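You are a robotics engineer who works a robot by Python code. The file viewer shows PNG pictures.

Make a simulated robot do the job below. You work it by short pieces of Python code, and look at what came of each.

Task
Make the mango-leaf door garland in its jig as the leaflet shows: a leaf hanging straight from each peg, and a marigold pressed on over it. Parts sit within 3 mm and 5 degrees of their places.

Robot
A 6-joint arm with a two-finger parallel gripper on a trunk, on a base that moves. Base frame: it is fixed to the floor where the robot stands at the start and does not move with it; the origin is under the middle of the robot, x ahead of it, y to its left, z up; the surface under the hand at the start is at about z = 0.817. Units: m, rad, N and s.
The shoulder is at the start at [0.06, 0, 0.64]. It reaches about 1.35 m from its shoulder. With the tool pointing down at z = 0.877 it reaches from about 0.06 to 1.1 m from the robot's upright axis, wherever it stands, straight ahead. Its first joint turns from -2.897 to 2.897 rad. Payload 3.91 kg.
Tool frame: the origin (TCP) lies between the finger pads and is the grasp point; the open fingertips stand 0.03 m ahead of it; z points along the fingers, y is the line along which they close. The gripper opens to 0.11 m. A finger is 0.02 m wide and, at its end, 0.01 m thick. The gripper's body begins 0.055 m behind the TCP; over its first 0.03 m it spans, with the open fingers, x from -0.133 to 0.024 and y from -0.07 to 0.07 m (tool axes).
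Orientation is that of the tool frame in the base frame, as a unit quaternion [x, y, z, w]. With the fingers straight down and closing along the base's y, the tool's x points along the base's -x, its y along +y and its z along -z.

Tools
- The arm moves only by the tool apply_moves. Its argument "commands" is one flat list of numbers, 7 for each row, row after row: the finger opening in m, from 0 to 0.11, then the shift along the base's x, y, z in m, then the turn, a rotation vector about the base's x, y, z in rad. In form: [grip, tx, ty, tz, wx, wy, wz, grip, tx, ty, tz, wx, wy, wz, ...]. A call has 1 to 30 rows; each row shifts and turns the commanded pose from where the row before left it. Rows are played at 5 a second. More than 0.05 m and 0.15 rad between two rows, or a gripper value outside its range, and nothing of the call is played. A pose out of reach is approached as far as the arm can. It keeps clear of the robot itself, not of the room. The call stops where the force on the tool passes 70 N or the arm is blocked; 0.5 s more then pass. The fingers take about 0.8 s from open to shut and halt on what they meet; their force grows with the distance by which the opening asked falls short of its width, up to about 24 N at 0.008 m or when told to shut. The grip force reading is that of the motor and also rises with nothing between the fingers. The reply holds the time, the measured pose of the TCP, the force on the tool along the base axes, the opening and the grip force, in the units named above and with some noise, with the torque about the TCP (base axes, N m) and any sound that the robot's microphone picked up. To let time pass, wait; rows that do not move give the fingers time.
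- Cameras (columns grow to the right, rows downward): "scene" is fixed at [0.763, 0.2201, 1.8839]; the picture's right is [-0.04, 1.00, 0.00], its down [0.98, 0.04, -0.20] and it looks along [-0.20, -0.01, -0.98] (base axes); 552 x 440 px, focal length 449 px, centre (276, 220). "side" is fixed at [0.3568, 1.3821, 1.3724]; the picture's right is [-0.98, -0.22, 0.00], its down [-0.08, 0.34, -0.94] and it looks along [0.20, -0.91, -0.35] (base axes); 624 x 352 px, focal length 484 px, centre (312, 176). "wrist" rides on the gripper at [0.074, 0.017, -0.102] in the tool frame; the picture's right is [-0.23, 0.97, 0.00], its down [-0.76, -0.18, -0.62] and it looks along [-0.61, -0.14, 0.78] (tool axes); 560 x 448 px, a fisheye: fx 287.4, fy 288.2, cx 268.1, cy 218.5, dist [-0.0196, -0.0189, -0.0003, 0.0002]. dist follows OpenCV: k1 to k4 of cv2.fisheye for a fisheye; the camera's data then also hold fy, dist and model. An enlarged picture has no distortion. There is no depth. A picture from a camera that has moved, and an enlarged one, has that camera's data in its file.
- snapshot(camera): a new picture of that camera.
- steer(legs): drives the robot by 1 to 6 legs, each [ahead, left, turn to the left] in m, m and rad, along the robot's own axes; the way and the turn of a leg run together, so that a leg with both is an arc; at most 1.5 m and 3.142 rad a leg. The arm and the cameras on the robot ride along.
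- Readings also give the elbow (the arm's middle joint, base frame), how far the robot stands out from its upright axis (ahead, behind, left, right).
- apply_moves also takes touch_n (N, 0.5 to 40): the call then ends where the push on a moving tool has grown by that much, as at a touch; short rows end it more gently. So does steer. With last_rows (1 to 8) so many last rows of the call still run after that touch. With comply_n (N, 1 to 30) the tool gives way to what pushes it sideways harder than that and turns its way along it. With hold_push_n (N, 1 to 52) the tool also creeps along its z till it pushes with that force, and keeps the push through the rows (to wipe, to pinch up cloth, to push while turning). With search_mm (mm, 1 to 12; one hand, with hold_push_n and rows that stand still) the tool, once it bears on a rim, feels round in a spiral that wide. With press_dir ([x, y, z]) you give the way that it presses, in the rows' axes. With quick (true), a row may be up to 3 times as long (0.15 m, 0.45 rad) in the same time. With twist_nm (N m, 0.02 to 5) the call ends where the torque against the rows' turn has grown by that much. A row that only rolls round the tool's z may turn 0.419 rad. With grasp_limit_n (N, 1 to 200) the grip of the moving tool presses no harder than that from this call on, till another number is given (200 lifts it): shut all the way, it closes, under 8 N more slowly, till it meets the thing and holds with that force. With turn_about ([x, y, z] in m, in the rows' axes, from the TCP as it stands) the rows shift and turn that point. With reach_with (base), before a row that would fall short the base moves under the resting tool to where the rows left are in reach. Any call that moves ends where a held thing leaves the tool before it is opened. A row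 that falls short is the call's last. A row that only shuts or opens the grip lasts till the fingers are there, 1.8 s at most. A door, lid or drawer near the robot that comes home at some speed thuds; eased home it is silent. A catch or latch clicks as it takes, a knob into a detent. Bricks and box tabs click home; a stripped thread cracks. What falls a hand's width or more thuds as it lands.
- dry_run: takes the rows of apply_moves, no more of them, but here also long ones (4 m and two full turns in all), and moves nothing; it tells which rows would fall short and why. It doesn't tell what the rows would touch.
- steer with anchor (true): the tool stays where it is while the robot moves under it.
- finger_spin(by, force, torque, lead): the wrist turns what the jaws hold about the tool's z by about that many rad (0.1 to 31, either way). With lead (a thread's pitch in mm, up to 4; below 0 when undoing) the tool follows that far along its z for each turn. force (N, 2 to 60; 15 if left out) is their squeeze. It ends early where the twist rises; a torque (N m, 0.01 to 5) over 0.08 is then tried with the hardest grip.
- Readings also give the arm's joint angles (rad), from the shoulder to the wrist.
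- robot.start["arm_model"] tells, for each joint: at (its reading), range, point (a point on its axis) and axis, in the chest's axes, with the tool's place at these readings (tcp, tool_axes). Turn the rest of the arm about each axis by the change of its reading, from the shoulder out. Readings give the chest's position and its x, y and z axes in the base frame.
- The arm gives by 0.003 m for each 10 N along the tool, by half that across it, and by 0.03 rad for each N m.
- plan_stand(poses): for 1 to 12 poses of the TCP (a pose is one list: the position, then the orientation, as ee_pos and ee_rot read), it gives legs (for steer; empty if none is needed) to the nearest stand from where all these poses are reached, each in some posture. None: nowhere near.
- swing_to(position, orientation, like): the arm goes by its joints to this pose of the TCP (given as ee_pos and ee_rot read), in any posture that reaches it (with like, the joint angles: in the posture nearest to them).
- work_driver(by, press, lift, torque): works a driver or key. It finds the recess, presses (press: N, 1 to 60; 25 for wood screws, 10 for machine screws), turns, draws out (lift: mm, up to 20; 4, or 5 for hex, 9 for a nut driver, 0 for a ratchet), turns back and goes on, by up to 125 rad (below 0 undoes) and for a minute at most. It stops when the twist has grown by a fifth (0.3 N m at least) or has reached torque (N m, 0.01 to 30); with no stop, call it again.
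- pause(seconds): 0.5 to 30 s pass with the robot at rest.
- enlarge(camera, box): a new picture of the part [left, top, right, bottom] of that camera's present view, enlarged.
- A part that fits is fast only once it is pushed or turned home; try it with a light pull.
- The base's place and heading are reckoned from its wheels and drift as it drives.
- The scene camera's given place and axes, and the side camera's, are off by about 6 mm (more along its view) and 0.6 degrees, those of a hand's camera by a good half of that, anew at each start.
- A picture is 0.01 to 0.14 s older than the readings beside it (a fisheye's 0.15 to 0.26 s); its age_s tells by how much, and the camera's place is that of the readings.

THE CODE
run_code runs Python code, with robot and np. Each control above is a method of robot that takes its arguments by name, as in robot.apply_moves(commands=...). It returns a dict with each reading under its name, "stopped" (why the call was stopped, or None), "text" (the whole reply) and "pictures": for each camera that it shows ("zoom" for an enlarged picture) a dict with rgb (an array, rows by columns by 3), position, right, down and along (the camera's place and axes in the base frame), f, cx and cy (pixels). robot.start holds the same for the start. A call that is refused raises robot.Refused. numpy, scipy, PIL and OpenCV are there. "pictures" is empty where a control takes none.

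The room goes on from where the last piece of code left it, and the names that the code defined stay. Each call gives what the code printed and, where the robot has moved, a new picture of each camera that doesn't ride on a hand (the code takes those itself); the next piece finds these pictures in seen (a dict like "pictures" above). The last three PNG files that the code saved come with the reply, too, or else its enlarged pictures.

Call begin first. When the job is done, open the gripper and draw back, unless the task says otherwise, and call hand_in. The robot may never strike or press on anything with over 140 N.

Request:
begin()

```text
The code runs in /workdir/runs/start0.
t: 0.0
ee_pos: [0.4868, 0.3398, 1.0826]
ee_rot: [0.001, 1.0, -0.001, -0.001]
wrist_force: [-1.0, -0.2, 1.3]
moment: [-0.02, 0.01, 0.02]
opening: 0.1102
grasp_force: 0.1
joint angles: [-0.675, -0.084, 0.0, 1.637, 0.0, 1.587, 0.675]
elbow: [0.0593, 0.0016, 1.2344]
robot x, y, heading: [-0.0001, -0.0009, 0.001]
stands out: [0.622, 0.305, 0.411, 0.305]
chest position: [0.0608, 0.0001, 0.6399]
chest axes: [[1.0, 0.0, -0.0023], [0.0, 1.0, -0.001], [0.0023, 0.001, 1.0]]
at 0 s; pictures: scene, side
```

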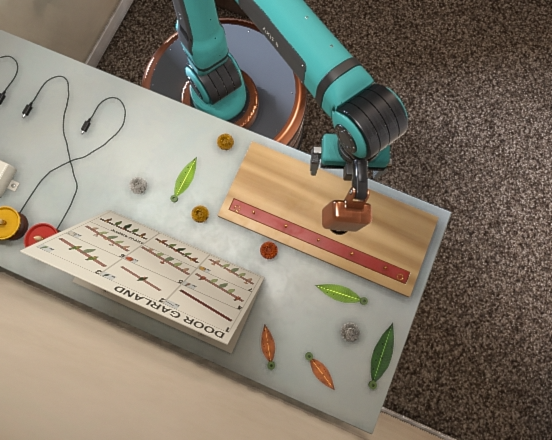

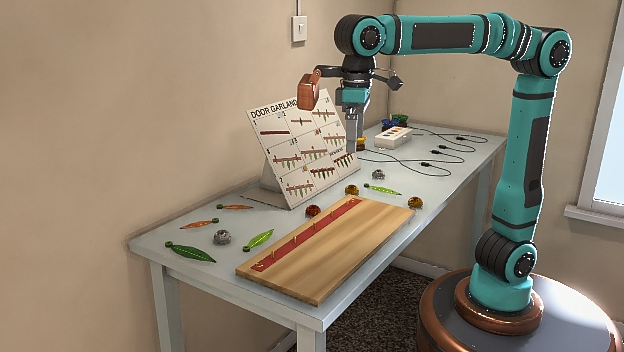

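```python
from PIL import Image
import json
print(robot.start.keys())
print(robot.start['arm_model'])
def sv(p,name): Image.fromarray(p['rgb']).save(name)
r=robot.enlarge(camera='scene',box=[20,200,280,360]); z=r['pictures']['zoom']; print({k:v for k,v in z.items() if k!='rgb'}, z['rgb'].shape)
Image.fromarray(z['rgb'][::-1,::-1]).save('a.png')
r=robot.enlarge(camera='side',box=[240,85,370,215]); sv(r['pictures']['zoom'],'b.png')
r=robot.snapshot(camera='wrist'); sv(r['pictures']['wrist'],'c.png'); print({k:v for k,v in r['pictures']['wrist'].items() if k!='rgb'})
```

```text
dict_keys(['stopped', 'text', 't', 'ee_pos', 'ee_rot', 'wrist_force', 'moment', 'opening', 'grasp_force', 'joint angles', 'elbow', 'robot x, y, heading', 'stands out', 'chest position', 'chest axes', 'pictures', 'arm_model'])
{'at': [-0.67509, -0.08308, 0.0, 1.63712, -0.00087, 1.58633, 0.67509], 'range': [[-2.86234, 2.86234], [-1.46608, 2.05949], [0.0, 0.0], [0.03491, 2.56563], [-2.86234, 2.86234], [-2.00713, 2.00713], [-3.00197, 3.00197]], 'point': [[-0.0011, -0.0005, -0.1493], [-0.0014, -0.0007, 0.0007], [-0.0134, -0.0101, 0.1778], [-0.0052, -0.0032, 0.5952], [0.1308, 0.1057, 0.6448], [0.4212, 0.3382, 0.6519], [0.4214, 0.3383, 0.5819]], 'axis': [[0.0023, 0.001, -1.0], [-0.625, 0.7806, -0.0006], [0.0, 0.0, 0.0], [-0.625, 0.7806, -0.0006], [0.7805, 0.6249, 0.019], [-0.625, 0.7806, -0.0014], [0.0036, 0.0011, -1.0]], 'slides': [False, False, False, False, False, False, False], 'tcp': [0.4219, 0.3384, 0.4469], 'tool_axes': [[-1.0, 0.0, -0.0036], [0.0, 1.0, 0.0011], [0.0036, 0.0011, -1.0]]}
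{'position': array([0.763 , 0.2201, 1.8839]), 'right': array([-0.0398,  0.9992,  0.    ]), 'down': array([ 0.9784,  0.039 , -0.203 ]), 'along': array([-0.2029, -0.0081, -0.9792]), 'f': 953.5, 'cx': 543.5, 'cy': 92.6, 'age_s': 0.098} (440, 552, 3)
{'position': array([0.4133, 0.3576, 1.1834]), 'right': array([ 0.2275,  0.9738, -0.002 ]), 'down': array([ 0.7624, -0.1767,  0.6225]), 'along': array([ 0.6058, -0.1432, -0.7827]), 'f': 287.4, 'cx': 268.1, 'cy': 218.5, 'fy': 288.2, 'dist': array([-0.0196, -0.0189, -0.0003,  0.0002]), 'model': 'fisheye', 'age_s': 0.215}
at 0 s; pictures: a.png, b.png, c.png
```

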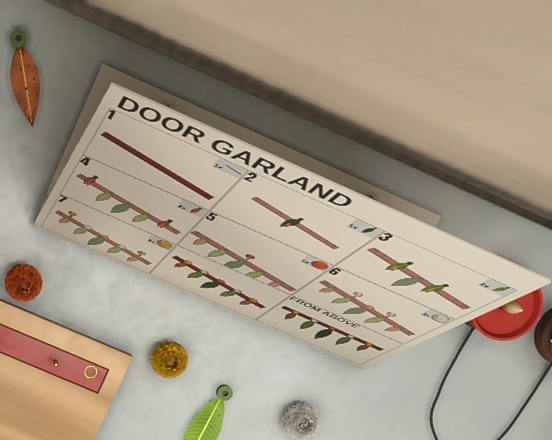

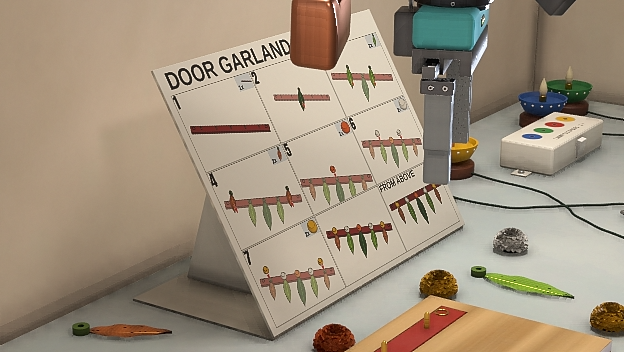

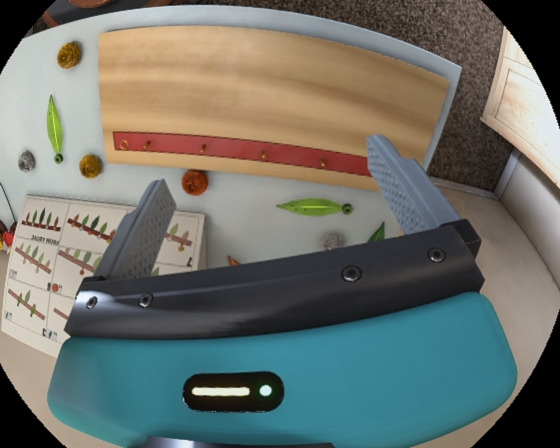

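```python
import cv2
from scipy.spatial.transform import Rotation as Rot
def zoom(cam,box,name=None):
    r=robot.enlarge(camera=cam,box=box); z=r['pictures']['zoom']
    if name: sv(z,name)
    return z
z=zoom('side',[255,130,365,210],'a.png')
z=zoom('scene',[210,130,450,320],'b.png')
z=zoom('wrist',[0,180,220,370]); Image.fromarray(z['rgb'][::-1,::-1]).save('c.png')
print({k:v for k,v in z.items() if k!='rgb'})
```

```text
{'position': array([0.4133, 0.3576, 1.1834]), 'right': array([ 0.2275,  0.9738, -0.002 ]), 'down': array([ 0.7624, -0.1767,  0.6225]), 'along': array([ 0.6058, -0.1432, -0.7827]), 'f': 237.8, 'cx': 509.8, 'cy': 49.8, 'age_s': 0.215}
at 0 s; pictures: a.png, b.png, c.png
```

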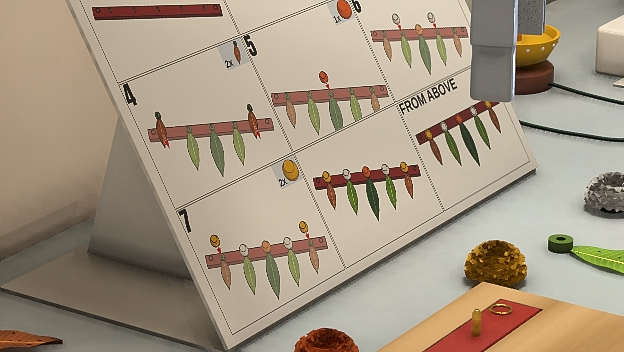

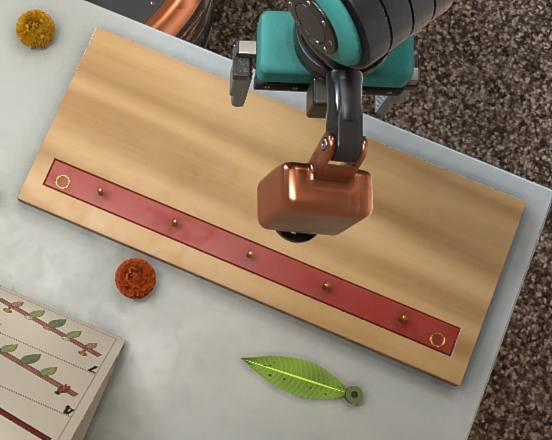

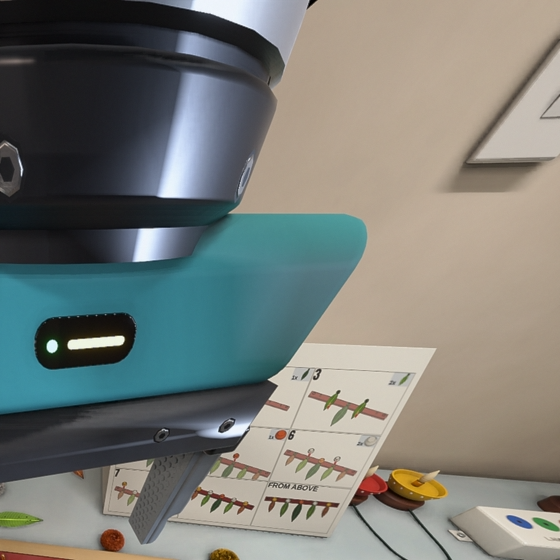

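```python
def ray(p,u,v):
    if p.get('model')=='fisheye':
        K=np.array([[p['f'],0,p['cx']],[0,p['fy'],p['cy']],[0,0,1.]])
        xy=cv2.fisheye.undistortPoints(np.array([[[u,v]]],float),K,np.array(p['dist'],float).reshape(4,1))[0,0]
        x,y=xy
    else:
        x=(u-p['cx'])/p['f']; y=(v-p['cy'])/p.get('fy',p['f'])
    d=np.array(p['right'])*x+np.array(p['down'])*y+np.array(p['along'])
    return np.array(p['position']),d/np.linalg.norm(d)
def onz(p,u,v,z):
    o,d=ray(p,u,v); return o+d*(z-o[2])/d[2]
def proj(p,P):
    P=np.atleast_2d(P)-np.array(p['position'])
    c=np.stack([P@p['right'],P@p['down'],P@p['along']],1)
    if p.get('model')=='fisheye':
        r=np.hypot(c[:,0],c[:,1]); th=np.arctan2(r,c[:,2]); k=p['dist']
        thd=th*(1+k[0]*th**2+k[1]*th**4+k[2]*th**6+k[3]*th**8)
        return np.stack([p['cx']+p['f']*thd*c[:,0]/r,p['cy']+p['fy']*thd*c[:,1]/r],1)
    return np.stack([p['cx']+p['f']*c[:,0]/c[:,2],p['cy']+p['f']*c[:,1]/c[:,2]],1)
def tri(rays):
    A=np.zeros((3,3));b=np.zeros(3)
    for o,d in rays:
        M=np.eye(3)-np.outer(d,d);A+=M;b+=M@o
    P=np.linalg.solve(A,b)
    return P,[float(np.linalg.norm(np.cross(P-o,d))) for o,d in rays]
np.set_printoptions(precision=4,suppress=True,linewidth=150)
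S=robot.start['pictures']['scene']; SD=robot.start['pictures']['side']
items={'yel1':((226,142),(415,203)),'yel2':((200,213),(352,190)),'wh1':((138,185),(379,174)),'or':((269,250),(313,211)),'wh2':((350,333),(222,237)),
'dark_ring':((373,385),(168,244)),'dark_tip':((393,323),(216,262)),'lg1_ring':((364,301),(246,249)),'lg1_tip':((316,285),(274,229)),
'lg2_ring':((175,199),(367,185)),'lg2_tip':((197,157),(402,194)),'o1_ring':((271,365),(219,206)),'o1_tip':((265,324),(253,207)),'o2_ring':((309,356),(215,220)),'o2_tip':((333,389),(180,228)),
'boardc':((411,295),(236,268)),'boardc2':((438,218),(318,303)),'boardc3':((252,142),(414,210)),'leaflet_top':((264,276),(245,110)),'leaflet_top2':((21,251),(326,88))}
for k,(a,b) in items.items():
    P,e=tri([ray(S,*a),ray(SD,*b)]); print(k,P,np.round(e,4),onz(S,*a,0.80))
```

```text
yel1 [0.345 0.077 0.812] [0.0003 0.0003] [0.34   0.0753 0.8   ]
yel2 [0.5332 0.0259 0.8154] [0.0016 0.0016] [0.5282 0.0227 0.8   ]
wh1 [ 0.4671 -0.1329  0.8148] [0.0003 0.0003] [ 0.4627 -0.1379  0.8   ]
or [0.6168 0.1978 0.814 ] [0.0014 0.0014] [0.6135 0.1971 0.8   ]
wh2 [0.8027 0.3937 0.8129] [0.0017 0.0017] [0.8016 0.3951 0.8   ]
dark_ring [0.9172 0.4483 0.8086] [0.0035 0.0035] [0.9152 0.4485 0.8   ]
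dark_tip [0.776  0.4954 0.8048] [0.0014 0.0014] [0.7748 0.4961 0.8   ]
lg1_ring [0.7284 0.4272 0.8068] [0.0018 0.0018] [0.7265 0.4279 0.8   ]
lg1_tip [0.6947 0.3128 0.8069] [0.001 0.001] [0.6933 0.3131 0.8   ]
lg2_ring [ 0.4968 -0.0402  0.8088] [0.0004 0.0004] [ 0.4951 -0.0422  0.8   ]
lg2_tip [0.3854 0.0056 0.8069] [0.0002 0.0002] [0.3832 0.0042 0.8   ]
o1_ring [0.8834 0.2148 0.8101] [0.004 0.004] [0.8807 0.2132 0.8   ]
o1_tip [0.7907 0.1961 0.8081] [0.002 0.002] [0.789  0.1952 0.8   ]
o2_ring [0.8594 0.301  0.8094] [0.0033 0.0033] [0.8572 0.3004 0.8   ]
o2_tip [0.9307 0.3582 0.8057] [0.0044 0.0044] [0.9275 0.3571 0.8   ]
boardc [0.7112 0.5344 0.821 ] [0.0023 0.0023] [0.7079 0.5398 0.8   ]
boardc2 [0.519  0.6062 0.8108] [0.0009 0.0009] [0.5175 0.6103 0.8   ]
boardc3 [0.3462 0.1433 0.8198] [0.001 0.001] [0.3373 0.1417 0.8   ]
leaflet_top [0.745  0.2144 1.0994] [0.0476 0.0476] [0.6769 0.1878 0.8   ]
leaflet_top2 [ 0.6711 -0.2484  1.0713] [0.0004 0.0004] [ 0.6399 -0.405   0.8   ]
at 0 s; pictures: none, as the robot has not moved
```

```python
for k,a,zz in [('tblfar1',(372,433),0.8),('tblfar2',(0,268),0.8),('tblnear1',(451,212),0.8),('tblnear2',(0,31),0.8),('wallfloor',(385,408),0.0),('wallfloor2',(460,440),0.0),('ltop1',(264,276),1.071),('ltop2',(21,251),1.071),('lbot1',(264,276),0.8),('lbot2',(107,211),0.8),('lbase',(232,352),0.8)]:
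    P=onz(S,*a,zz); print(k,P,'n',P[:2]@[0.937,-0.35],'t',P[:2]@[0.35,0.937])
z=zoom('side',[160,195,265,270],'a.png')
z=zoom('side',[240,195,345,280],'b.png')
z=zoom('side',[325,160,430,220],'c.png')
```

```text
tblfar1 [1.0176 0.4458 0.8   ] n 0.7974542608714863 t 0.7739153687173119
tblfar2 [ 0.683  -0.4492  0.8   ] n 0.7971796632987961 t -0.18180417566527518
tblnear1 [0.501  0.6429 0.8   ] n 0.24439658879495577 t 0.7777531702711462
tblnear2 [ 0.0473 -0.5543  0.8   ] n 0.23829496743244472 t -0.5028663925267293
wallfloor [1.1118 0.664  0.    ] n 0.809334875553506 t 1.0112688877141078
wallfloor2 [1.2172 0.9543 0.    ] n 0.8065443335916768 t 1.3202353077071443
ltop1 [0.6984 0.1959 1.071 ] n 0.5858379384522446 t 0.42797199774114686
ltop2 [ 0.6707 -0.2487  1.071 ] n 0.7154882712474306 t 0.0017386398149770678
lbot1 [0.6769 0.1878 0.8   ] n 0.5684831166052258 t 0.41286623896128566
lbot2 [ 0.5323 -0.2077  0.8   ] n 0.5714872482237024 t -0.008321043370822718
lbase [0.8554 0.1215 0.8   ] n 0.7590060484032678 t 0.41321105849324813
at 0 s; pictures: a.png, b.png, c.png
```

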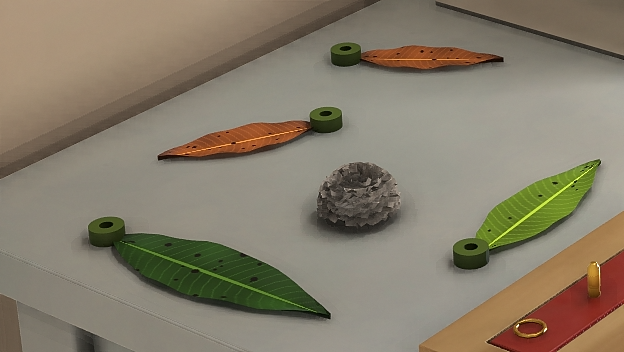

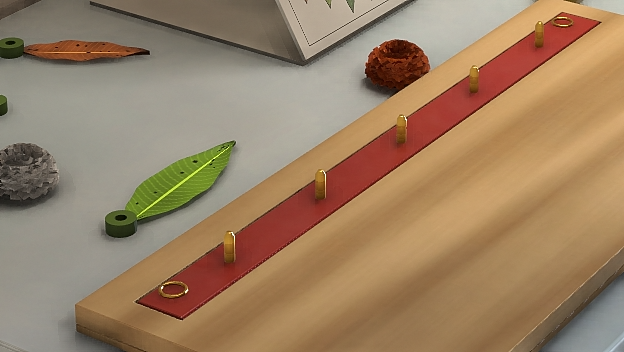

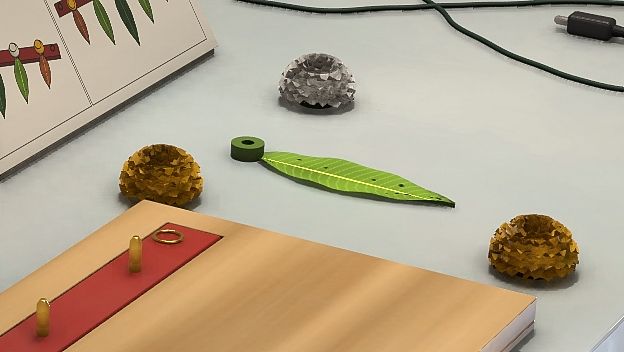

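```python
zs=zoom('side',[270,5,430,165],'a.png')
zc=zoom('scene',[290,80,430,240],'b.png')
zw=zoom('scene',[330,350,470,440],'c.png')
for z in (zs,zc,zw): print({k:v for k,v in z.items() if k!='rgb'})
```

```text
{'position': array([0.3568, 1.3821, 1.3724]), 'right': array([-0.976 , -0.2178,  0.    ]), 'down': array([-0.0766,  0.3433, -0.9361]), 'along': array([ 0.2039, -0.9136, -0.3518]), 'f': 1063.8, 'cx': 228.4, 'cy': 376.2, 'age_s': 0.101}
{'position': array([0.763 , 0.2201, 1.8839]), 'right': array([-0.0398,  0.9992,  0.    ]), 'down': array([ 0.9784,  0.039 , -0.203 ]), 'along': array([-0.2029, -0.0081, -0.9792]), 'f': 1235.1, 'cx': 45.0, 'cy': 385.0, 'age_s': 0.098}
{'position': array([0.763 , 0.2201, 1.8839]), 'right': array([-0.0398,  0.9992,  0.    ]), 'down': array([ 0.9784,  0.039 , -0.203 ]), 'along': array([-0.2029, -0.0081, -0.9792]), 'f': 1770.8, 'cx': -212.9, 'cy': -427.4, 'age_s': 0.098}
at 0 s; pictures: a.png, b.png, c.png
```

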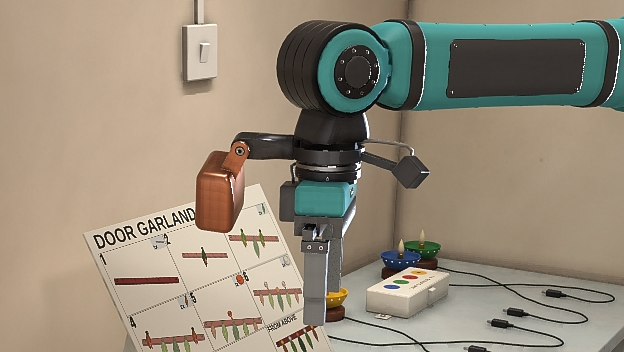

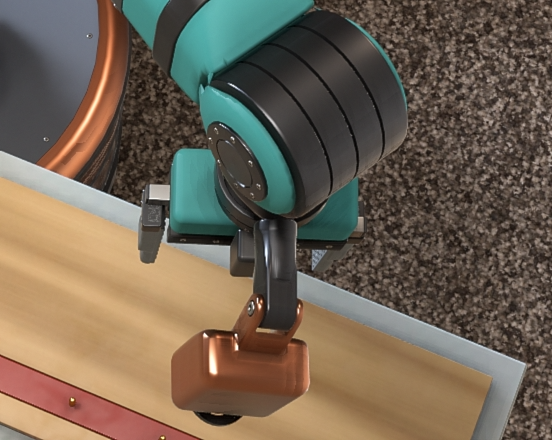

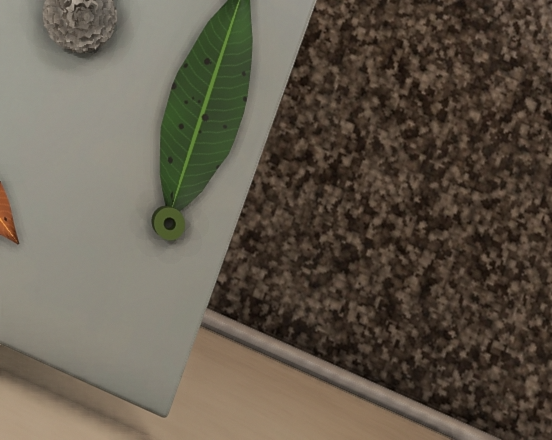

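```python
ang=np.radians(-20.5); N=np.array([np.cos(ang),np.sin(ang),0]); T=np.array([-np.sin(ang),np.cos(ang),0]); Z=np.array([0,0,1.])
def nt(P): return np.array([P@N,P@T,P[2]])
for a,zz in [((205,308),0),((500,440),0),((202,325),0.08),((455,440),0.08),((202,325),0.12),((166,416),0.8),((0,343),0.8)]:
    print(a,zz,nt(onz(zw,*a,zz)))
tcp=np.array(robot.start['ee_pos'])
def ony(p,u,v,y):
    o,d=ray(p,u,v); return o+d*(y-o[1])/d[1]
for k,a,dy in [('box far low',(195,225),0.03),('box bottom',(225,234),0.03),('box top',(215,151),-0.03),('cam far',(430,173),0.017),('cam low',(412,188),0.017),('cam top',(412,155),0.017),('wrist top',(320,20),0),('wrist c',(355,70),0.05),('wrist front',(276,65),0),('tip near',(314,325),0.06),('small box',(280,200),0),('teal tl',(296,183),0.065),('teal br',(343,215),0.065)]:
    print(k,ony(zs,*a,tcp[1]+dy)-tcp)
for k,a,dz in [('teal l',(170,230),0.085),('teal r',(357,230),0.085),('finger l',(140,230),0.05),('box l',(172,380),0.1),('box r',(310,380),0.1),('w1',(200,130),0.21),('w2',(409,110),0.21)]:
    print(k,onz(zc,*a,tcp[2]+dz)-tcp)
```

```text
(205, 308) 0 [0.8082 0.9984 0.    ]
(500, 440) 0 [0.8107 1.3087 0.    ]
(202, 325) 0.08 [0.8165 0.9787 0.08  ]
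(455, 440) 0.08 [0.8198 1.234  0.08  ]
(202, 325) 0.12 [0.8125 0.9675 0.12  ]
(166, 416) 0.8 [0.7987 0.7748 0.8   ]
(0, 343) 0.8 [0.799  0.6736 0.8   ]
box far low [0.13   0.03   0.0581]
box bottom [0.0994 0.03   0.0505]
box top [ 0.1234 -0.03    0.1223]
cam far [-0.0963  0.017   0.116 ]
cam low [-0.0803  0.017   0.1011]
cam top [-0.0785  0.017   0.1322]
wrist top [0.0148 0.     0.2516]
wrist c [-0.0251  0.05    0.2111]
wrist front [0.0559 0.     0.2104]
tip near [ 0.0038  0.06   -0.0282]
small box [0.0498 0.     0.0808]
teal tl [0.0238 0.065  0.1103]
teal br [-0.0209  0.065   0.0824]
teal l [ 0.0286 -0.0535  0.085 ]
teal r [0.024  0.0601 0.085 ]
finger l [ 0.0172 -0.0694  0.05  ]
box l [ 0.125 -0.052  0.1  ]
box r [0.1218 0.0281 0.1   ]
w1 [ 0.0176 -0.0508  0.21  ]
w2 [0.0024 0.0561 0.21  ]
at 0 s; pictures: none, as the robot has not moved
```

```python
R0=Rot.from_matrix(np.array([[-1,0,0],[0,1,0],[0,0,-1.]]))
def ori(psi,tilt=0):
    # psi: yaw in deg from start orientation; tilt>0 leans the wrist toward tool -x (copper box side)
    return Rot.from_euler('z',psi,degrees=True)*R0*Rot.from_euler('y',tilt,degrees=True)
ST={'r':robot.start,'g':0.11}
def upd(r):
    if 'ee_pos' in r: ST['r']=r
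    return r
def pose(): return np.array(ST['r']['ee_pos']),Rot.from_quat(ST['r']['ee_rot'])
def brief(r):
    p=np.array(r['ee_pos']); R=Rot.from_quat(r['ee_rot']).as_matrix()
    print('t',r['t'],'p',p,'nt',nt(p),'psi %.2f'%np.degrees(np.arctan2(-R[0,1],R[1,1])),'z',R[:,2],'F',r['wrist_force'],'M',r['moment'],'open',r['opening'],'gf',r['grasp_force'],'stop',r['stopped'])
def rows_to(p0,R0_,p1,R1,g,step=0.03,astep=0.12,w=None):
    d=np.array(p1)-p0
    if w is None: w=(R1*R0_.inv()).as_rotvec()
    n=int(max(1,np.ceil(np.linalg.norm(d)/step),np.ceil(np.linalg.norm(w)/astep)))
    return [[g,*(d/n),*(w/n)] for _ in range(n)]
def play(rows,**kw):
    r=None
    for i in range(0,len(rows),30):
        r=upd(robot.apply_moves(commands=[float(x) for row in rows[i:i+30] for x in row],**kw))
        if r['stopped']: print('STOP',r['stopped']); break
    return r
def go(p,R=None,g=None,step=0.03,astep=0.12,w=None,quiet=False,**kw):
    p0,Rc=pose()
    if R is None: R=Rc
    if g is None: g=ST['g']
    ST['g']=g
    r=play(rows_to(p0,Rc,p,R,g,step,astep,w),**kw)
    if not quiet: brief(r)
    return r
def NT(n,t,z): return N*n+T*t+Z*z
def snap(name=None):
    r=upd(robot.snapshot(camera='wrist')); p=r['pictures']['wrist']
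    if name: sv(p,name)
    return p
print(ori(0,20).as_matrix())
r=go(NT(0.40,0.47,0.98),ori(-20.5))
print(r['text'])
print(r['pictures'].keys())
w=snap('a.png')
p,R=pose(); print(R.inv().apply(w['position']-p),R.inv().apply([w['right'],w['down'],w['along']]))
```

```text
[[-0.9397  0.     -0.342 ]
 [ 0.      1.      0.    ]
 [ 0.342   0.     -0.9397]]
t 2.5 p [0.5379 0.3002 0.9809] nt [0.3987 0.4696 0.9809] psi -20.51 z [-0.0004 -0.002  -1.    ] F [-0.3, 0.1, -0.2] M [0.01, -0.03, -0.01] open 0.1102 gf 0.0 stop None
t: 2.5
ee_pos: [0.5379, 0.3002, 0.9809]
ee_rot: [0.178, 0.984, -0.001, 0.0]
wrist_force: [-0.3, 0.1, -0.2]
moment: [0.01, -0.03, -0.01]
opening: 0.1102
grasp_force: 0.0
joint angles: [-0.564, -0.052, 0.0, 1.791, -0.002, 1.401, 0.92]
elbow: [0.0721, 0.0075, 1.2334]
joints allow a turn about the tool's z of: [2.094, -3.84]
robot x, y, heading: [-0.0001, -0.0009, 0.001]
stands out: [0.669, 0.305, 0.371, 0.305]
chest position: [0.061, 0.0, 0.6399]
chest axes: [[1.0, 0.0, -0.0025], [0.0, 1.0, -0.001], [0.0025, 0.001, 1.0]]
dict_keys([])
[ 0.0731  0.0187 -0.1013] [[-0.2251  0.9743 -0.0004]
 [-0.7616 -0.1763 -0.6236]
 [-0.6077 -0.1401  0.7818]]
at 2 s; pictures: scene, side, a.png
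```

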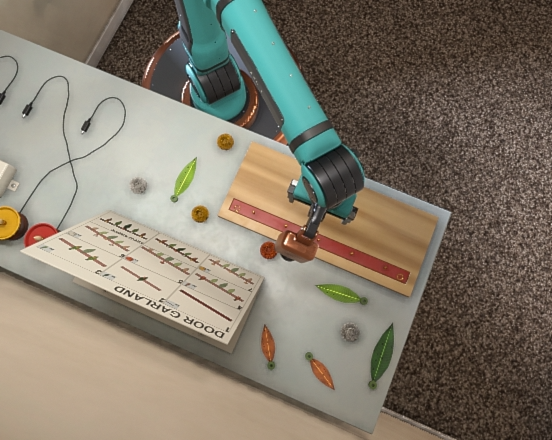

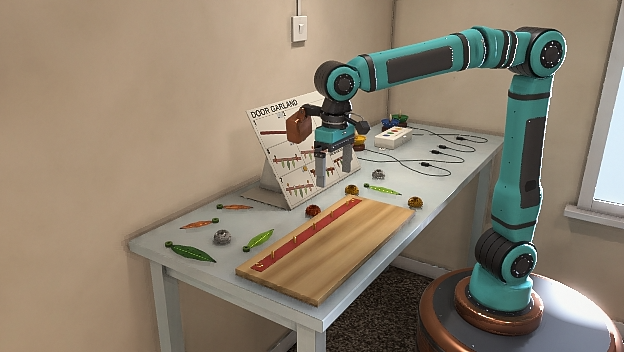

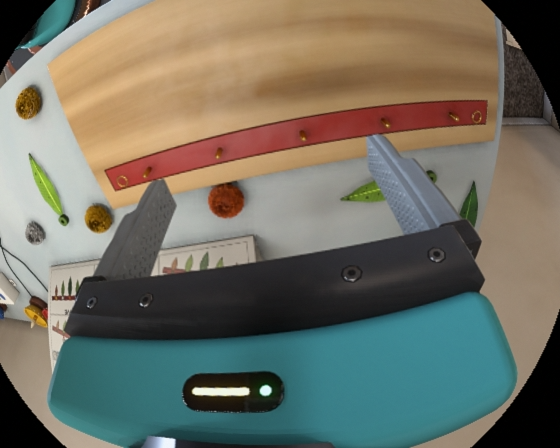

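```python
def wz(u,v,h,name=None):
    box=[u-h*1.25,v-h,u+h*1.25,v+h]
    return zoom('wrist',[float(round(b)) for b in box],name)
z1=wz(303,136,30,'a.png'); z2=wz(226,200,30,'b.png'); z3=wz(465,116,30,'c.png')
for z in (z1,z2,z3): print({k:v for k,v in z.items() if k!='rgb'},z['rgb'].shape)
```

```text
{'position': array([0.476 , 0.3435, 1.0821]), 'right': array([ 0.5522,  0.8337, -0.0014]), 'down': array([ 0.6518, -0.4307,  0.6242]), 'along': array([ 0.5198, -0.3456, -0.7813]), 'f': 2008.0, 'cx': 14.9, 'cy': 889.9, 'age_s': 0.206} (560, 560, 3)
{'position': array([0.476 , 0.3435, 1.0821]), 'right': array([ 0.5522,  0.8337, -0.0014]), 'down': array([ 0.6518, -0.4307,  0.6242]), 'along': array([ 0.5198, -0.3456, -0.7813]), 'f': 2032.0, 'cx': 588.5, 'cy': 416.0, 'age_s': 0.206} (560, 560, 3)
{'position': array([0.476 , 0.3435, 1.0821]), 'right': array([ 0.5522,  0.8337, -0.0014]), 'down': array([ 0.6518, -0.4307,  0.6242]), 'along': array([ 0.5198, -0.3456, -0.7813]), 'f': 902.1, 'cx': -583.1, 'cy': 734.4, 'age_s': 0.206} (560, 560, 3)
at 2 s; pictures: a.png, b.png, c.png
```

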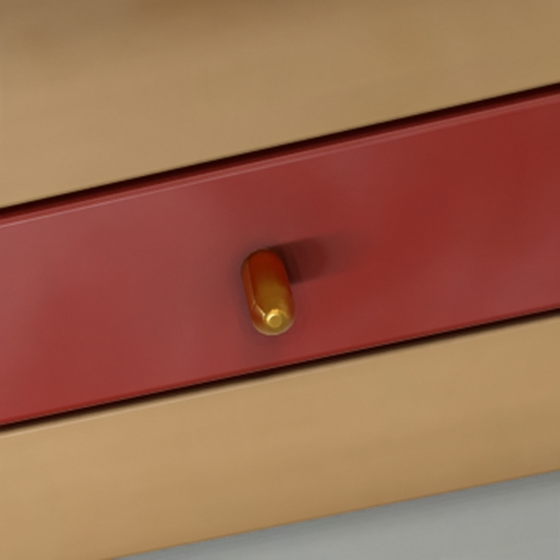

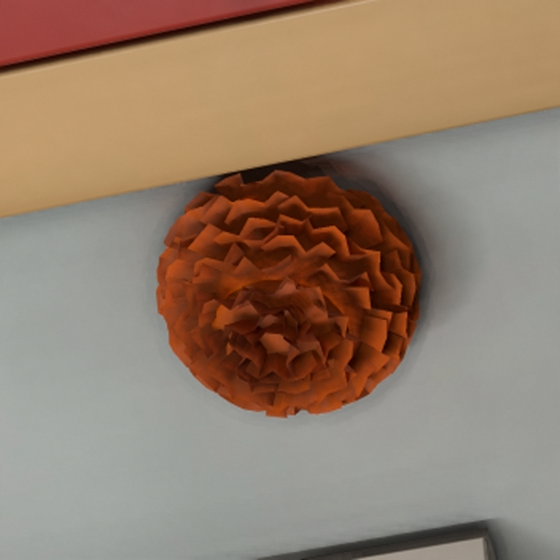

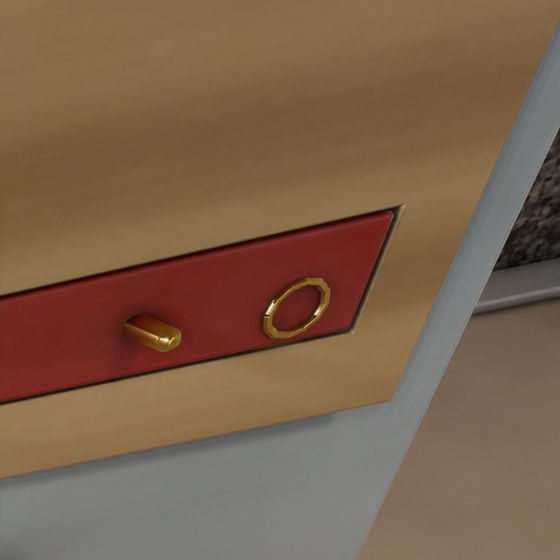

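```python
from PIL import ImageDraw
peg0=[onz(w,*a,0.835) for a in [(146,175),(219,156),(304,138),(388,126),(459,119)]]
for P in peg0: print(nt(P))
def wlook(P,h=20):
    w=snap(); u,v=proj(w,P)[0]
    box=[max(0,u-h),max(0,v-h),min(560,u+h),min(448,v+h)]
    r=upd(robot.enlarge(camera='wrist',box=[float(round(b)) for b in box])); z=dict(r['pictures']['zoom'])
    z['ee']=pose(); z['q']=r.get('joint angles')
    return z
def rect(p,C,half=0.02,n=400,ax=None):
    # top view on the plane z=C[2]; picture right=+T, down=+N
    ex,ey=(T,N) if ax is None else ax
    s=(np.arange(n)-(n-1)/2)*(2*half/n)
    X,Y=np.meshgrid(s,s)
    P=C+X.reshape(-1,1)*ex+Y.reshape(-1,1)*ey
    uv=proj(p,P).reshape(n,n,2).astype(np.float32)-0.5
    return cv2.remap(p['rgb'],uv[...,0],uv[...,1],cv2.INTER_CUBIC)
def grid(img,half,stepmm=5,col=(0,255,255)):
    im=Image.fromarray(img.copy()); d=ImageDraw.Draw(im); n=img.shape[0]; k=n/(2*half*1000)
    m=int(half*1000//stepmm)
    for i in range(-m,m+1):
        for j in range(-m,m+1):
            x=(n-1)/2+i*stepmm*k;y=(n-1)/2+j*stepmm*k
            L=4 if (i==0 and j==0) else 1
            d.line([x-L,y,x+L,y],fill=col);d.line([x,y-L,x,y+L],fill=col)
    return np.array(im)
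def mosaic(ims,cols,name):
    while len(ims)%cols: ims=ims+[np.zeros_like(ims[0])]
    Image.fromarray(np.vstack([np.hstack(ims[i:i+cols]) for i in range(0,len(ims),cols)])).save(name)
CAL=[]
P3=peg0[2]
for psi in (-110.5,-20.5,69.5,159.5):
    go(np.array([P3[0],P3[1],0.90]),ori(psi))
    upd(robot.pause(seconds=0.5))
    CAL.append(wlook(P3,22))
mosaic([grid(rect(z,P3,0.0125,400),0.0125) for z in CAL],2,'a.png')
```

```text
[0.4321 0.3316 0.835 ]
[0.4326 0.4149 0.835 ]
[0.4327 0.4974 0.835 ]
[0.4339 0.5803 0.835 ]
[0.4339 0.6662 0.835 ]
t 5.8 p [0.5805 0.3149 0.9009] nt [0.4335 0.4983 0.9009] psi -110.36 z [-0.0004 -0.01   -1.    ] F [-0.1, 0.2, 0.0] M [0.02, -0.03, -0.01] open 0.1102 gf 0.0 stop None
t 9.6 p [0.5793 0.3139 0.8995] nt [0.4327 0.4969 0.8995] psi -20.51 z [-0.0023 -0.0016 -1.    ] F [0.2, 0.0, 0.4] M [0.02, 0.02, -0.03] open 0.1102 gf 0.2 stop None
t 13.5 p [0.5792 0.3136 0.9   ] nt [0.4327 0.4966 0.9   ] psi 69.89 z [-0.0028  0.0005 -1.    ] F [-0.2, 0.2, 1.2] M [-0.01, -0.03, -0.04] open 0.1102 gf 0.1 stop None
t 17.3 p [0.5788 0.314  0.8994] nt [0.4322 0.4968 0.8994] psi 159.38 z [-0.0023 -0.0016 -1.    ] F [0.4, 0.0, 0.3] M [0.01, 0.0, 0.01] open 0.1102 gf 0.1 stop None
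at 18 s; pictures: scene, side, a.png
```

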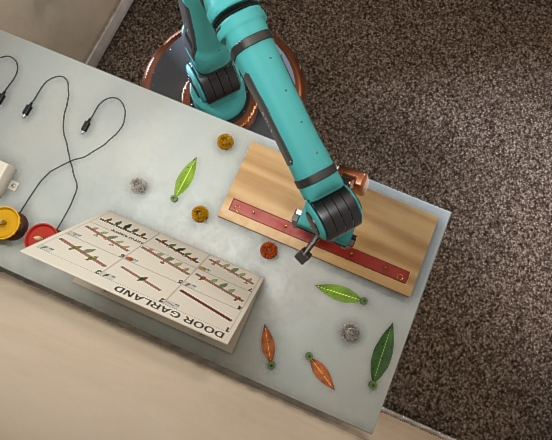

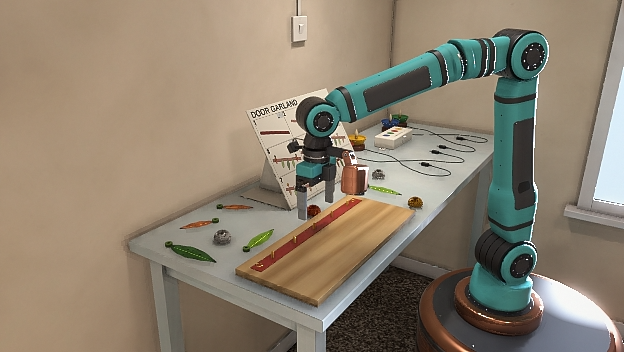

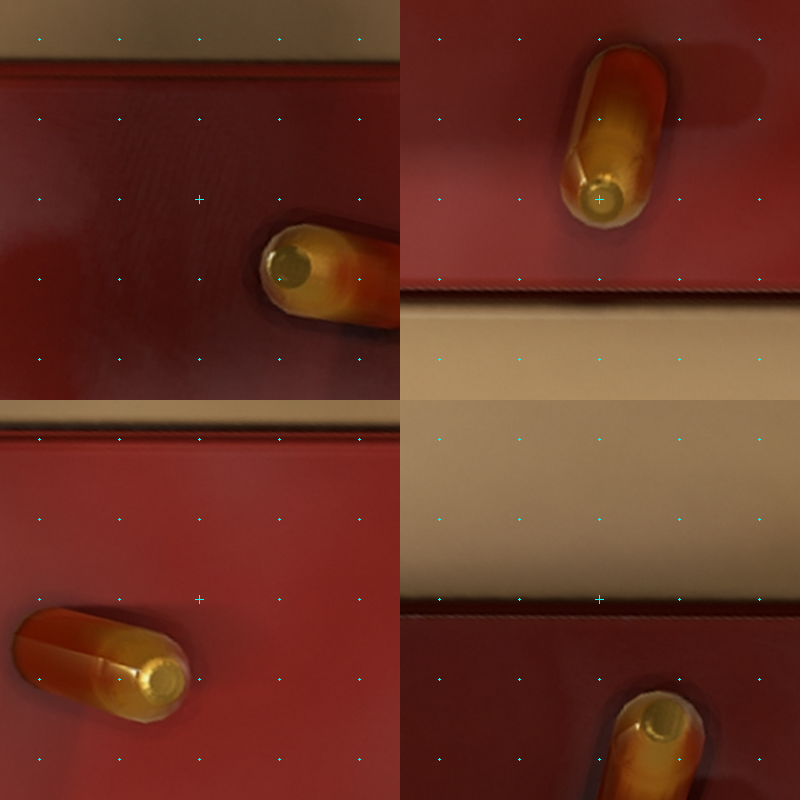

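```python
def pick(p,C,half,n,u,v):
    k=2*half/n
    return C+T*(u-(n-1)/2)*k+N*(v-(n-1)/2)*k
OBS=[]
for z,(u,v) in zip(CAL,[(290,267),(202,200),(162,280),(264,319)]):
    OBS.append((z,proj(z,pick(z,P3,0.0125,400,u,v))[0]))
P3b=P3+T*0.0019+N*0.0042
CAL2=[]
for psi,dn,dt,zz in [(159.5,0,0,0.875),(159.5,0,0,0.97),(159.5,-0.045,0,0.92),(159.5,0,0.06,0.93),(159.5,0,-0.06,0.93),(-20.5,0,0,0.97),(-20.5,0.04,0,0.92),(-20.5,0,0,0.875),(-20.5,-0.03,0.0,0.95)]:
    p0,Rc=pose()
    wv=None
    if psi==-20.5 and len(CAL2)==5: wv=np.array([0,0,-np.pi])
    go(np.array([P3b[0],P3b[1],zz])+N*dn+T*dt,ori(psi),w=wv,quiet=True)
    go(np.array([P3b[0],P3b[1],zz])+N*dn+T*dt,ori(psi))
    upd(robot.pause(seconds=0.5))
    CAL2.append(wlook(P3b,22))
mosaic([grid(rect(z,P3b,0.01,320),0.01) for z in CAL2],3,'a.png')
```

```text
t 19.4 p [0.5856 0.3158 0.8747] nt [0.4379 0.5009 0.8747] psi 159.72 z [ 0.0007  0.0039 -1.    ] F [-0.4, 0.0, -0.2] M [0.0, -0.04, -0.01] open 0.1102 gf 0.1 stop None
t 21.7 p [0.5846 0.3152 0.9702] nt [0.4372 0.5    0.9702] psi 159.49 z [-0.0007 -0.0039 -1.    ] F [0.1, 0.2, 0.2] M [0.04, 0.01, 0.04] open 0.1102 gf 0.0 stop None
t 23.9 p [0.5441 0.3296 0.9211] nt [0.3942 0.4993 0.9211] psi 159.38 z [-0.0016  0.0023 -1.    ] F [-0.1, -0.7, 0.0] M [0.02, 0.02, -0.01] open 0.1102 gf 0.1 stop None
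t 26.1 p [0.6042 0.3719 0.9302] nt [0.4357 0.5599 0.9302] psi 159.72 z [-0.0034 -0.0075 -1.    ] F [0.2, -0.4, 0.6] M [0.0, 0.02, 0.04] open 0.1102 gf 0.0 stop None
t 28.7 p [0.5635 0.2586 0.9292] nt [0.4373 0.4396 0.9292] psi 159.72 z [ 0.0043  0.0013 -1.    ] F [0.1, -0.4, -1.1] M [-0.04, 0.01, 0.03] open 0.1102 gf 0.0 stop None
t 36.0 p [0.5867 0.3131 0.9696] nt [0.4399 0.4987 0.9696] psi -20.51 z [ 0.002  -0.0004 -1.    ] F [0.4, 0.2, -0.4] M [-0.01, -0.03, 0.01] open 0.1102 gf 0.2 stop None
t 38.0 p [0.6222 0.2996 0.9181] nt [0.4779 0.4985 0.9181] psi -20.51 z [ 0.002  -0.0004 -1.    ] F [-0.7, 0.3, 0.7] M [0.0, 0.01, -0.01] open 0.1102 gf 0.1 stop None
t 40.3 p [0.5838 0.3144 0.8749] nt [0.4367 0.4989 0.8749] psi -20.98 z [-0.0086 -0.0025 -1.    ] F [0.1, 1.3, -0.5] M [0.01, 0.0, 0.02] open 0.1102 gf 0.1 stop None
t 42.4 p [0.556  0.3236 0.9479] nt [0.4075 0.4978 0.9479] psi -20.28 z [ 0.0013 -0.0043 -1.    ] F [-0.6, -0.3, 0.1] M [-0.03, -0.01, 0.01] open 0.1102 gf 0.1 stop None
at 43 s; pictures: scene, side, a.png
```

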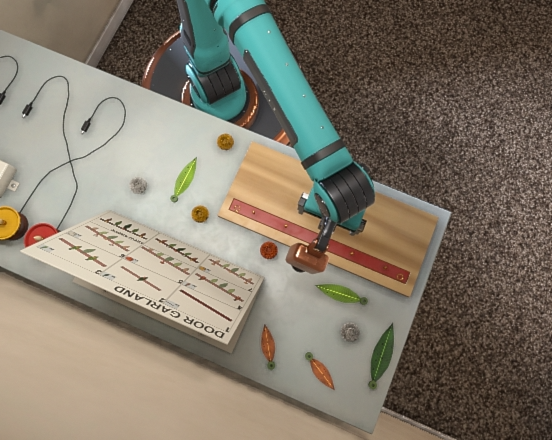

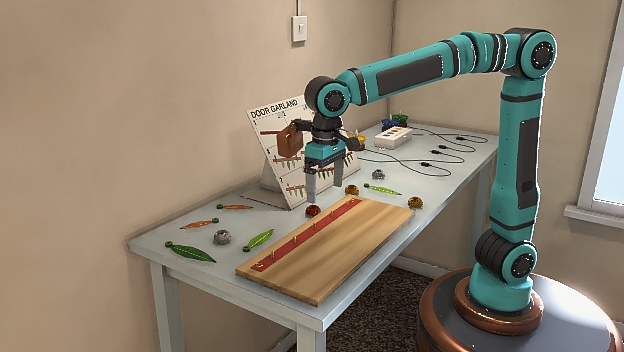

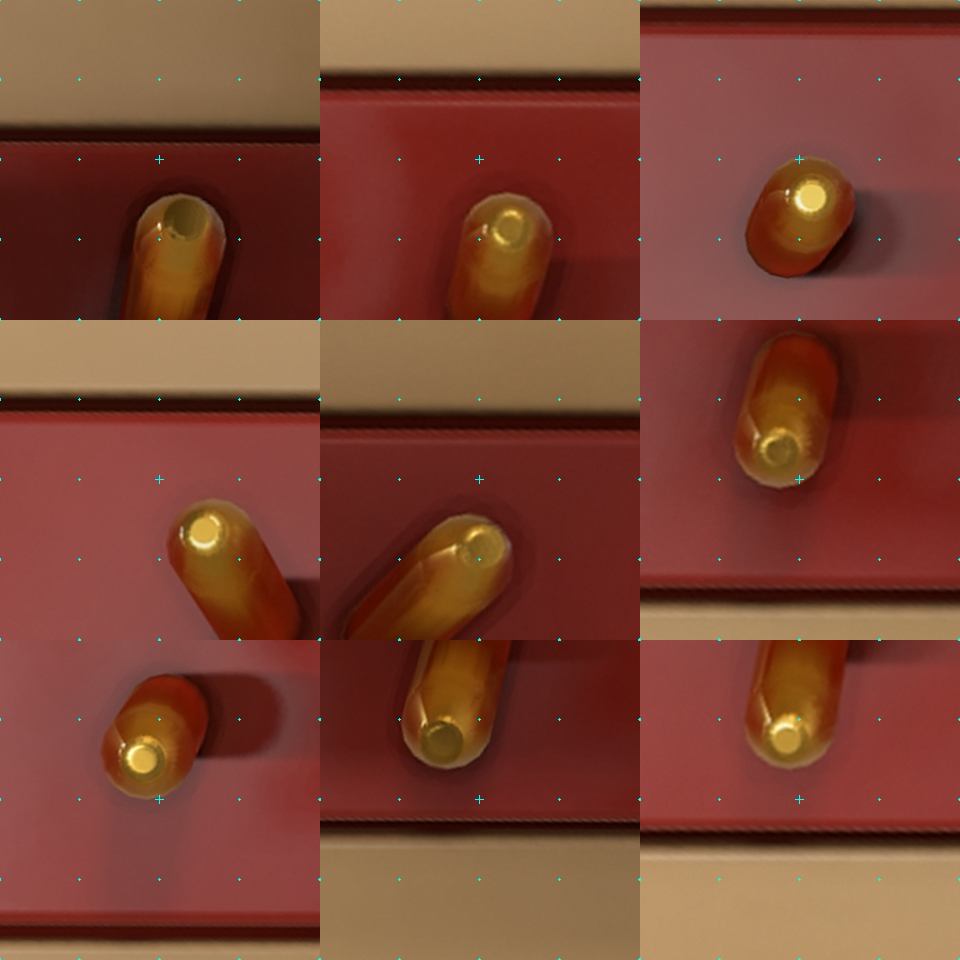

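```python
from scipy.optimize import least_squares
pts=[(184,217),(509-320,229),(811-640,197),(204,531-320),(482-320,546-320),(778-640,449-320),(142,759-640),(441-320,741-640),(786-640,738-640)]
for z,(u,v) in zip(CAL2,pts):
    OBS.append((z,proj(z,pick(z,P3b,0.01,320,u,v))[0]))
CAMP=np.array([0.074,0.017,-0.102])
# nominal mount from all views
Ms=[];ps=[]
for z,_ in OBS:
    p,R=z['ee']; Ms.append(R.inv()*Rot.from_matrix(np.array([z['right'],z['down'],z['along']]).T)); ps.append(R.inv().apply(z['position']-p))
Mn=Rot.concatenate(Ms).mean(); pn=np.mean(ps,0); print(pn,np.std(ps,0),Mn.as_matrix().T,np.std([(m*Mn.inv()).as_rotvec() for m in Ms],0))
def corr(z,x):
    Rc=Rot.from_matrix(np.array([z['right'],z['down'],z['along']]).T)
    Rt=Rc*Mn.inv()
    q=dict(z); q['position']=np.array(z['position'])+Rt.apply(x[:3])
    M=(Rt*Rot.from_rotvec(x[3:6])*Mn).as_matrix()
    q['right'],q['down'],q['along']=M[:,0],M[:,1],M[:,2]
    q['tp']=np.array(z['position'])-Rt.apply(pn); q['tR']=Rt
    return q
def res(x,prior=True):
    out=[]
    for z,uv in OBS:
        o,d=ray(corr(z,x),*uv); P=x[6:9]
        Q=o+d*(P[2]-o[2])/d[2]; out+=[(Q-P)@N/0.0004,(Q-P)@T/0.0004]
    if prior: out+=list(x[:3]/0.003)+list(x[3:6]/0.006)
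    return np.array(out)
s=least_squares(res,np.r_[np.zeros(6),P3b],x_scale=0.001)
print(s.x, nt(s.x[6:9])); print((res(s.x,False)*0.4).reshape(-1,2).round(2))
print(np.sqrt(np.diag(np.linalg.inv(s.jac.T@s.jac))))
XC=s.x[:6].copy()
```

```text
[ 0.0743  0.017  -0.1004] [0.0008 0.0009 0.0006] [[-0.2274  0.9738 -0.0009]
 [-0.7611 -0.1783 -0.6236]
 [-0.6075 -0.1411  0.7817]] [0.0007 0.0011 0.0017]
[-0.0012  0.0021 -0.0006  0.0035 -0.0024 -0.0048  0.5843  0.3146  0.8313] [0.4371 0.4993 0.8313]
[[ 1.26  0.14]
 [-0.66 -0.31]
 [-0.72 -0.53]
 [-0.56  0.81]
 [-0.56  0.07]
 [ 0.87  0.53]
 [-0.36 -0.44]
 [-0.1   0.07]
 [ 0.12  0.16]
 [ 1.08 -0.07]
 [-0.26  0.07]
 [ 0.   -1.08]
 [-0.13  0.58]]
[0.0007 0.0006 0.003  0.0029 0.0031 0.0032 0.0001 0.0001 0.003 ]
at 43 s; pictures: none, as the robot has not moved
```

```python
for (z,_),pp,m in zip(OBS,ps,Ms):
    print(z['ee'][0],z['position'],pp,(m*Mn.inv()).as_rotvec())
for i in range(6):
    r=upd(robot.snapshot(camera='wrist')); w=r['pictures']['wrist']; print(r['t'],r['ee_pos'],r['ee_rot'],w['position'],w['along'],r['joint angles'])
for i in range(3):
    r=play([[0.11,0,0,0,0,0,0]]*2); print(r['t'],r['ee_pos'],r['ee_rot'],r['joint angles'])
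```

```text
[0.5805 0.3149 0.9009] [0.6228 0.3785 1.001 ] [ 0.0738  0.0179 -0.1004] [ 0.0014 -0.0014 -0.0007]
[0.5793 0.3139 0.8995] [0.515  0.3559 0.9992] [ 0.0752  0.0163 -0.0996] [-0.0004  0.0023 -0.0018]
[0.5791 0.3137 0.8995] [0.5368 0.2501 0.9988] [ 0.0746  0.018  -0.099 ] [ 0.0006  0.0007 -0.0009]
[0.5789 0.3139 0.8993] [0.6431 0.273  1.    ] [ 0.0744  0.0158 -0.1008] [-0.0007 -0.001  -0.0003]
[0.5855 0.3157 0.8752] [0.6479 0.2741 0.9755] [ 0.0729  0.017  -0.1004] [0.0001 0.0009 0.0024]
[0.5835 0.3134 0.969 ] [0.6468 0.2732 1.0693] [ 0.0734  0.016  -0.1002] [ 0.      0.001  -0.0009]
[0.544  0.3296 0.9213] [0.6061 0.2869 1.0216] [ 0.0729  0.0179 -0.1005] [ 0.0009 -0.0015  0.0038]
[0.6039 0.3719 0.9302] [0.6687 0.3308 1.0306] [ 0.075   0.0169 -0.1003] [-0.001  -0.0006  0.0012]
[0.5635 0.2586 0.9293] [0.6277 0.2168 1.0304] [ 0.0751  0.0167 -0.1009] [-0.0007 -0.0005 -0.0009]
[0.5866 0.313  0.9696] [0.522  0.3549 1.0699] [ 0.075   0.0166 -0.1004] [-0.001   0.0008 -0.0013]
[0.6222 0.2995 0.9182] [0.5578 0.3424 1.019 ] [ 0.0751  0.0177 -0.1009] [ 0.0002  0.0001 -0.0023]
[0.5839 0.3143 0.8746] [0.5212 0.3559 0.9751] [ 0.0741  0.016  -0.1001] [ 0.0001 -0.0012 -0.    ]
[0.5559 0.3236 0.9478] [0.4927 0.3676 1.0492] [ 0.0742  0.0188 -0.1017] [0.0005 0.0004 0.0017]
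Traceback (most recent call last):
  File "code12", line 5, in <module>
    r=upd(robot.snapshot(camera='wrist')); w=r['pictures']['wrist']; print(r['t'],r['ee_pos'],r['ee_rot'],w['position'],w['along'],r['joint angles'])
                                                                           ~^^^^^
KeyError: 't'
at 43 s; pictures: none, as the robot has not moved
```

```python
for i in range(6):
    r=upd(robot.pause(seconds=0.5)); w=snap(); print(r['t'],r['ee_pos'],r['ee_rot'],w['position'],w['along'],r['joint angles'])
for i in range(4):
    r=play([[0.11,0,0,0,0,0,0]]*2); w=snap(); print(r['t'],r['ee_pos'],r['ee_rot'],w['position'],w['along'],r['joint angles'])
for i in range(8):
    r=play([[0.11,0.001,0,0,0,0,0]]); w=snap(); print(r['t'],r['ee_pos'],r['ee_rot'],w['position'],w['along'],r['joint angles'])
for i in range(8):
    r=play([[0.11,-0.001,0,0,0,0,0]]); w=snap(); print(r['t'],r['ee_pos'],r['ee_rot'],w['position'],w['along'],r['joint angles'])
```

```text
43.4 [0.5559, 0.3236, 0.9478] [0.176, 0.984, -0.003, 0.001] [0.4927 0.3676 1.0492] [ 0.5207 -0.349  -0.7792] [-0.581, 0.0, 0.0, 1.794, -0.005, 1.346, 0.939]
43.9 [0.5559, 0.3236, 0.9478] [0.176, 0.984, -0.003, 0.001] [0.4927 0.3676 1.0492] [ 0.5207 -0.349  -0.7792] [-0.581, 0.0, 0.0, 1.794, -0.005, 1.346, 0.939]
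44.5 [0.5559, 0.3236, 0.9478] [0.176, 0.984, -0.003, 0.001] [0.4927 0.3676 1.0492] [ 0.5207 -0.349  -0.7792] [-0.581, 0.0, 0.0, 1.794, -0.005, 1.346, 0.939]
45.0 [0.5559, 0.3236, 0.9478] [0.176, 0.984, -0.003, 0.001] [0.4927 0.3676 1.0492] [ 0.5207 -0.349  -0.7792] [-0.581, 0.0, 0.0, 1.794, -0.005, 1.346, 0.939]
45.5 [0.5559, 0.3236, 0.9478] [0.176, 0.984, -0.003, 0.001] [0.4927 0.3676 1.0492] [ 0.5207 -0.349  -0.7792] [-0.581, 0.0, 0.0, 1.794, -0.005, 1.346, 0.939]
46.0 [0.5559, 0.3236, 0.9478] [0.176, 0.984, -0.003, 0.001] [0.4927 0.3676 1.0492] [ 0.5207 -0.349  -0.7792] [-0.581, 0.0, 0.0, 1.794, -0.005, 1.346, 0.939]
46.4 [0.5559, 0.3236, 0.9478] [0.176, 0.984, -0.003, 0.001] [0.4927 0.3676 1.0492] [ 0.5207 -0.349  -0.7792] [-0.581, 0.0, 0.0, 1.794, -0.005, 1.346, 0.939]
46.9 [0.5559, 0.3236, 0.9478] [0.176, 0.984, -0.003, 0.001] [0.4927 0.3676 1.0492] [ 0.5207 -0.349  -0.7792] [-0.581, 0.0, 0.0, 1.794, -0.005, 1.346, 0.939]
47.4 [0.5559, 0.3236, 0.9478] [0.176, 0.984, -0.003, 0.001] [0.4927 0.3676 1.0492] [ 0.5207 -0.349  -0.7792] [-0.581, 0.0, 0.0, 1.794, -0.005, 1.346, 0.939]
47.9 [0.5559, 0.3236, 0.9478] [0.176, 0.984, -0.003, 0.001] [0.4927 0.3676 1.0492] [ 0.5207 -0.349  -0.7792] [-0.581, 0.0, 0.0, 1.794, -0.005, 1.346, 0.939]
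48.4 [0.557, 0.3245, 0.9489] [0.176, 0.984, -0.003, 0.001] [0.4939 0.3661 1.0487] [ 0.5211 -0.3483 -0.7792] [-0.581, 0.0, 0.0, 1.794, -0.005, 1.346, 0.937]
48.8 [0.5582, 0.3244, 0.95] [0.176, 0.984, -0.003, 0.001] [0.4948 0.3668 1.0495] [ 0.5212 -0.3467 -0.7799] [-0.579, 0.002, 0.0, 1.792, -0.005, 1.347, 0.937]
49.4 [0.5582, 0.3241, 0.9492] [0.176, 0.984, -0.003, 0.001] [0.4964 0.3654 1.0497] [ 0.5207 -0.3493 -0.7791] [-0.578, 0.003, 0.0, 1.789, -0.005, 1.347, 0.935]
49.9 [0.5598, 0.3249, 0.9489] [0.176, 0.984, -0.003, 0.001] [0.497  0.3672 1.0489] [ 0.5215 -0.3477 -0.7792] [-0.578, 0.005, 0.0, 1.789, -0.005, 1.347, 0.934]
50.4 [0.5618, 0.3235, 0.9492] [0.176, 0.984, -0.003, 0.001] [0.4988 0.3659 1.0483] [ 0.5197 -0.3478 -0.7804] [-0.576, 0.007, 0.0, 1.787, -0.005, 1.346, 0.934]
50.9 [0.5624, 0.3236, 0.9498] [0.176, 0.984, -0.003, 0.001] [0.4996 0.3662 1.05  ] [ 0.5221 -0.3466 -0.7793] [-0.576, 0.009, 0.0, 1.785, -0.005, 1.347, 0.932]
51.4 [0.564, 0.3236, 0.9481] [0.176, 0.984, -0.003, 0.001] [0.5002 0.3664 1.0495] [ 0.52   -0.3488 -0.7797] [-0.574, 0.009, 0.0, 1.785, -0.005, 1.347, 0.93]
51.9 [0.5645, 0.3241, 0.9485] [0.176, 0.984, -0.003, 0.001] [0.501  0.3662 1.0485] [ 0.521  -0.3479 -0.7795] [-0.572, 0.01, 0.0, 1.784, -0.005, 1.346, 0.93]
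52.4 [0.5625, 0.3234, 0.9489] [0.176, 0.984, -0.003, 0.001] [0.4998 0.3653 1.0475] [ 0.5208 -0.3484 -0.7794] [-0.574, 0.009, 0.0, 1.785, -0.005, 1.347, 0.93]
52.9 [0.5619, 0.3245, 0.9481] [0.176, 0.984, -0.003, 0.001] [0.4987 0.3665 1.0478] [ 0.5222 -0.3481 -0.7785] [-0.576, 0.009, 0.0, 1.785, -0.005, 1.346, 0.932]
53.5 [0.562, 0.3246, 0.9489] [0.176, 0.984, -0.003, 0.001] [0.4983 0.3661 1.0492] [ 0.5217 -0.3486 -0.7787] [-0.576, 0.007, 0.0, 1.787, -0.005, 1.347, 0.934]
54.0 [0.5604, 0.3241, 0.9488] [0.176, 0.984, -0.003, 0.001] [0.4976 0.3659 1.0496] [ 0.5201 -0.3483 -0.7798] [-0.578, 0.005, 0.0, 1.789, -0.005, 1.346, 0.934]
54.5 [0.5598, 0.3237, 0.9504] [0.176, 0.984, -0.003, 0.001] [0.4955 0.3656 1.0495] [ 0.5217 -0.3479 -0.779 ] [-0.578, 0.003, 0.0, 1.791, -0.005, 1.347, 0.935]
55.0 [0.558, 0.3229, 0.9495] [0.176, 0.984, -0.003, 0.001] [0.4949 0.3655 1.0494] [ 0.5206 -0.3479 -0.7796] [-0.579, 0.002, 0.0, 1.792, -0.005, 1.346, 0.935]
55.5 [0.5569, 0.3239, 0.9501] [0.176, 0.984, -0.003, 0.001] [0.495  0.365  1.0494] [ 0.5217 -0.3477 -0.779 ] [-0.579, 0.0, 0.0, 1.792, -0.005, 1.347, 0.937]
56.0 [0.5557, 0.3245, 0.9493] [0.176, 0.984, -0.003, 0.001] [0.4936 0.3667 1.0499] [ 0.5218 -0.3492 -0.7783] [-0.581, 0.0, 0.0, 1.796, -0.005, 1.346, 0.937]
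at 56 s; pictures: scene, side
```

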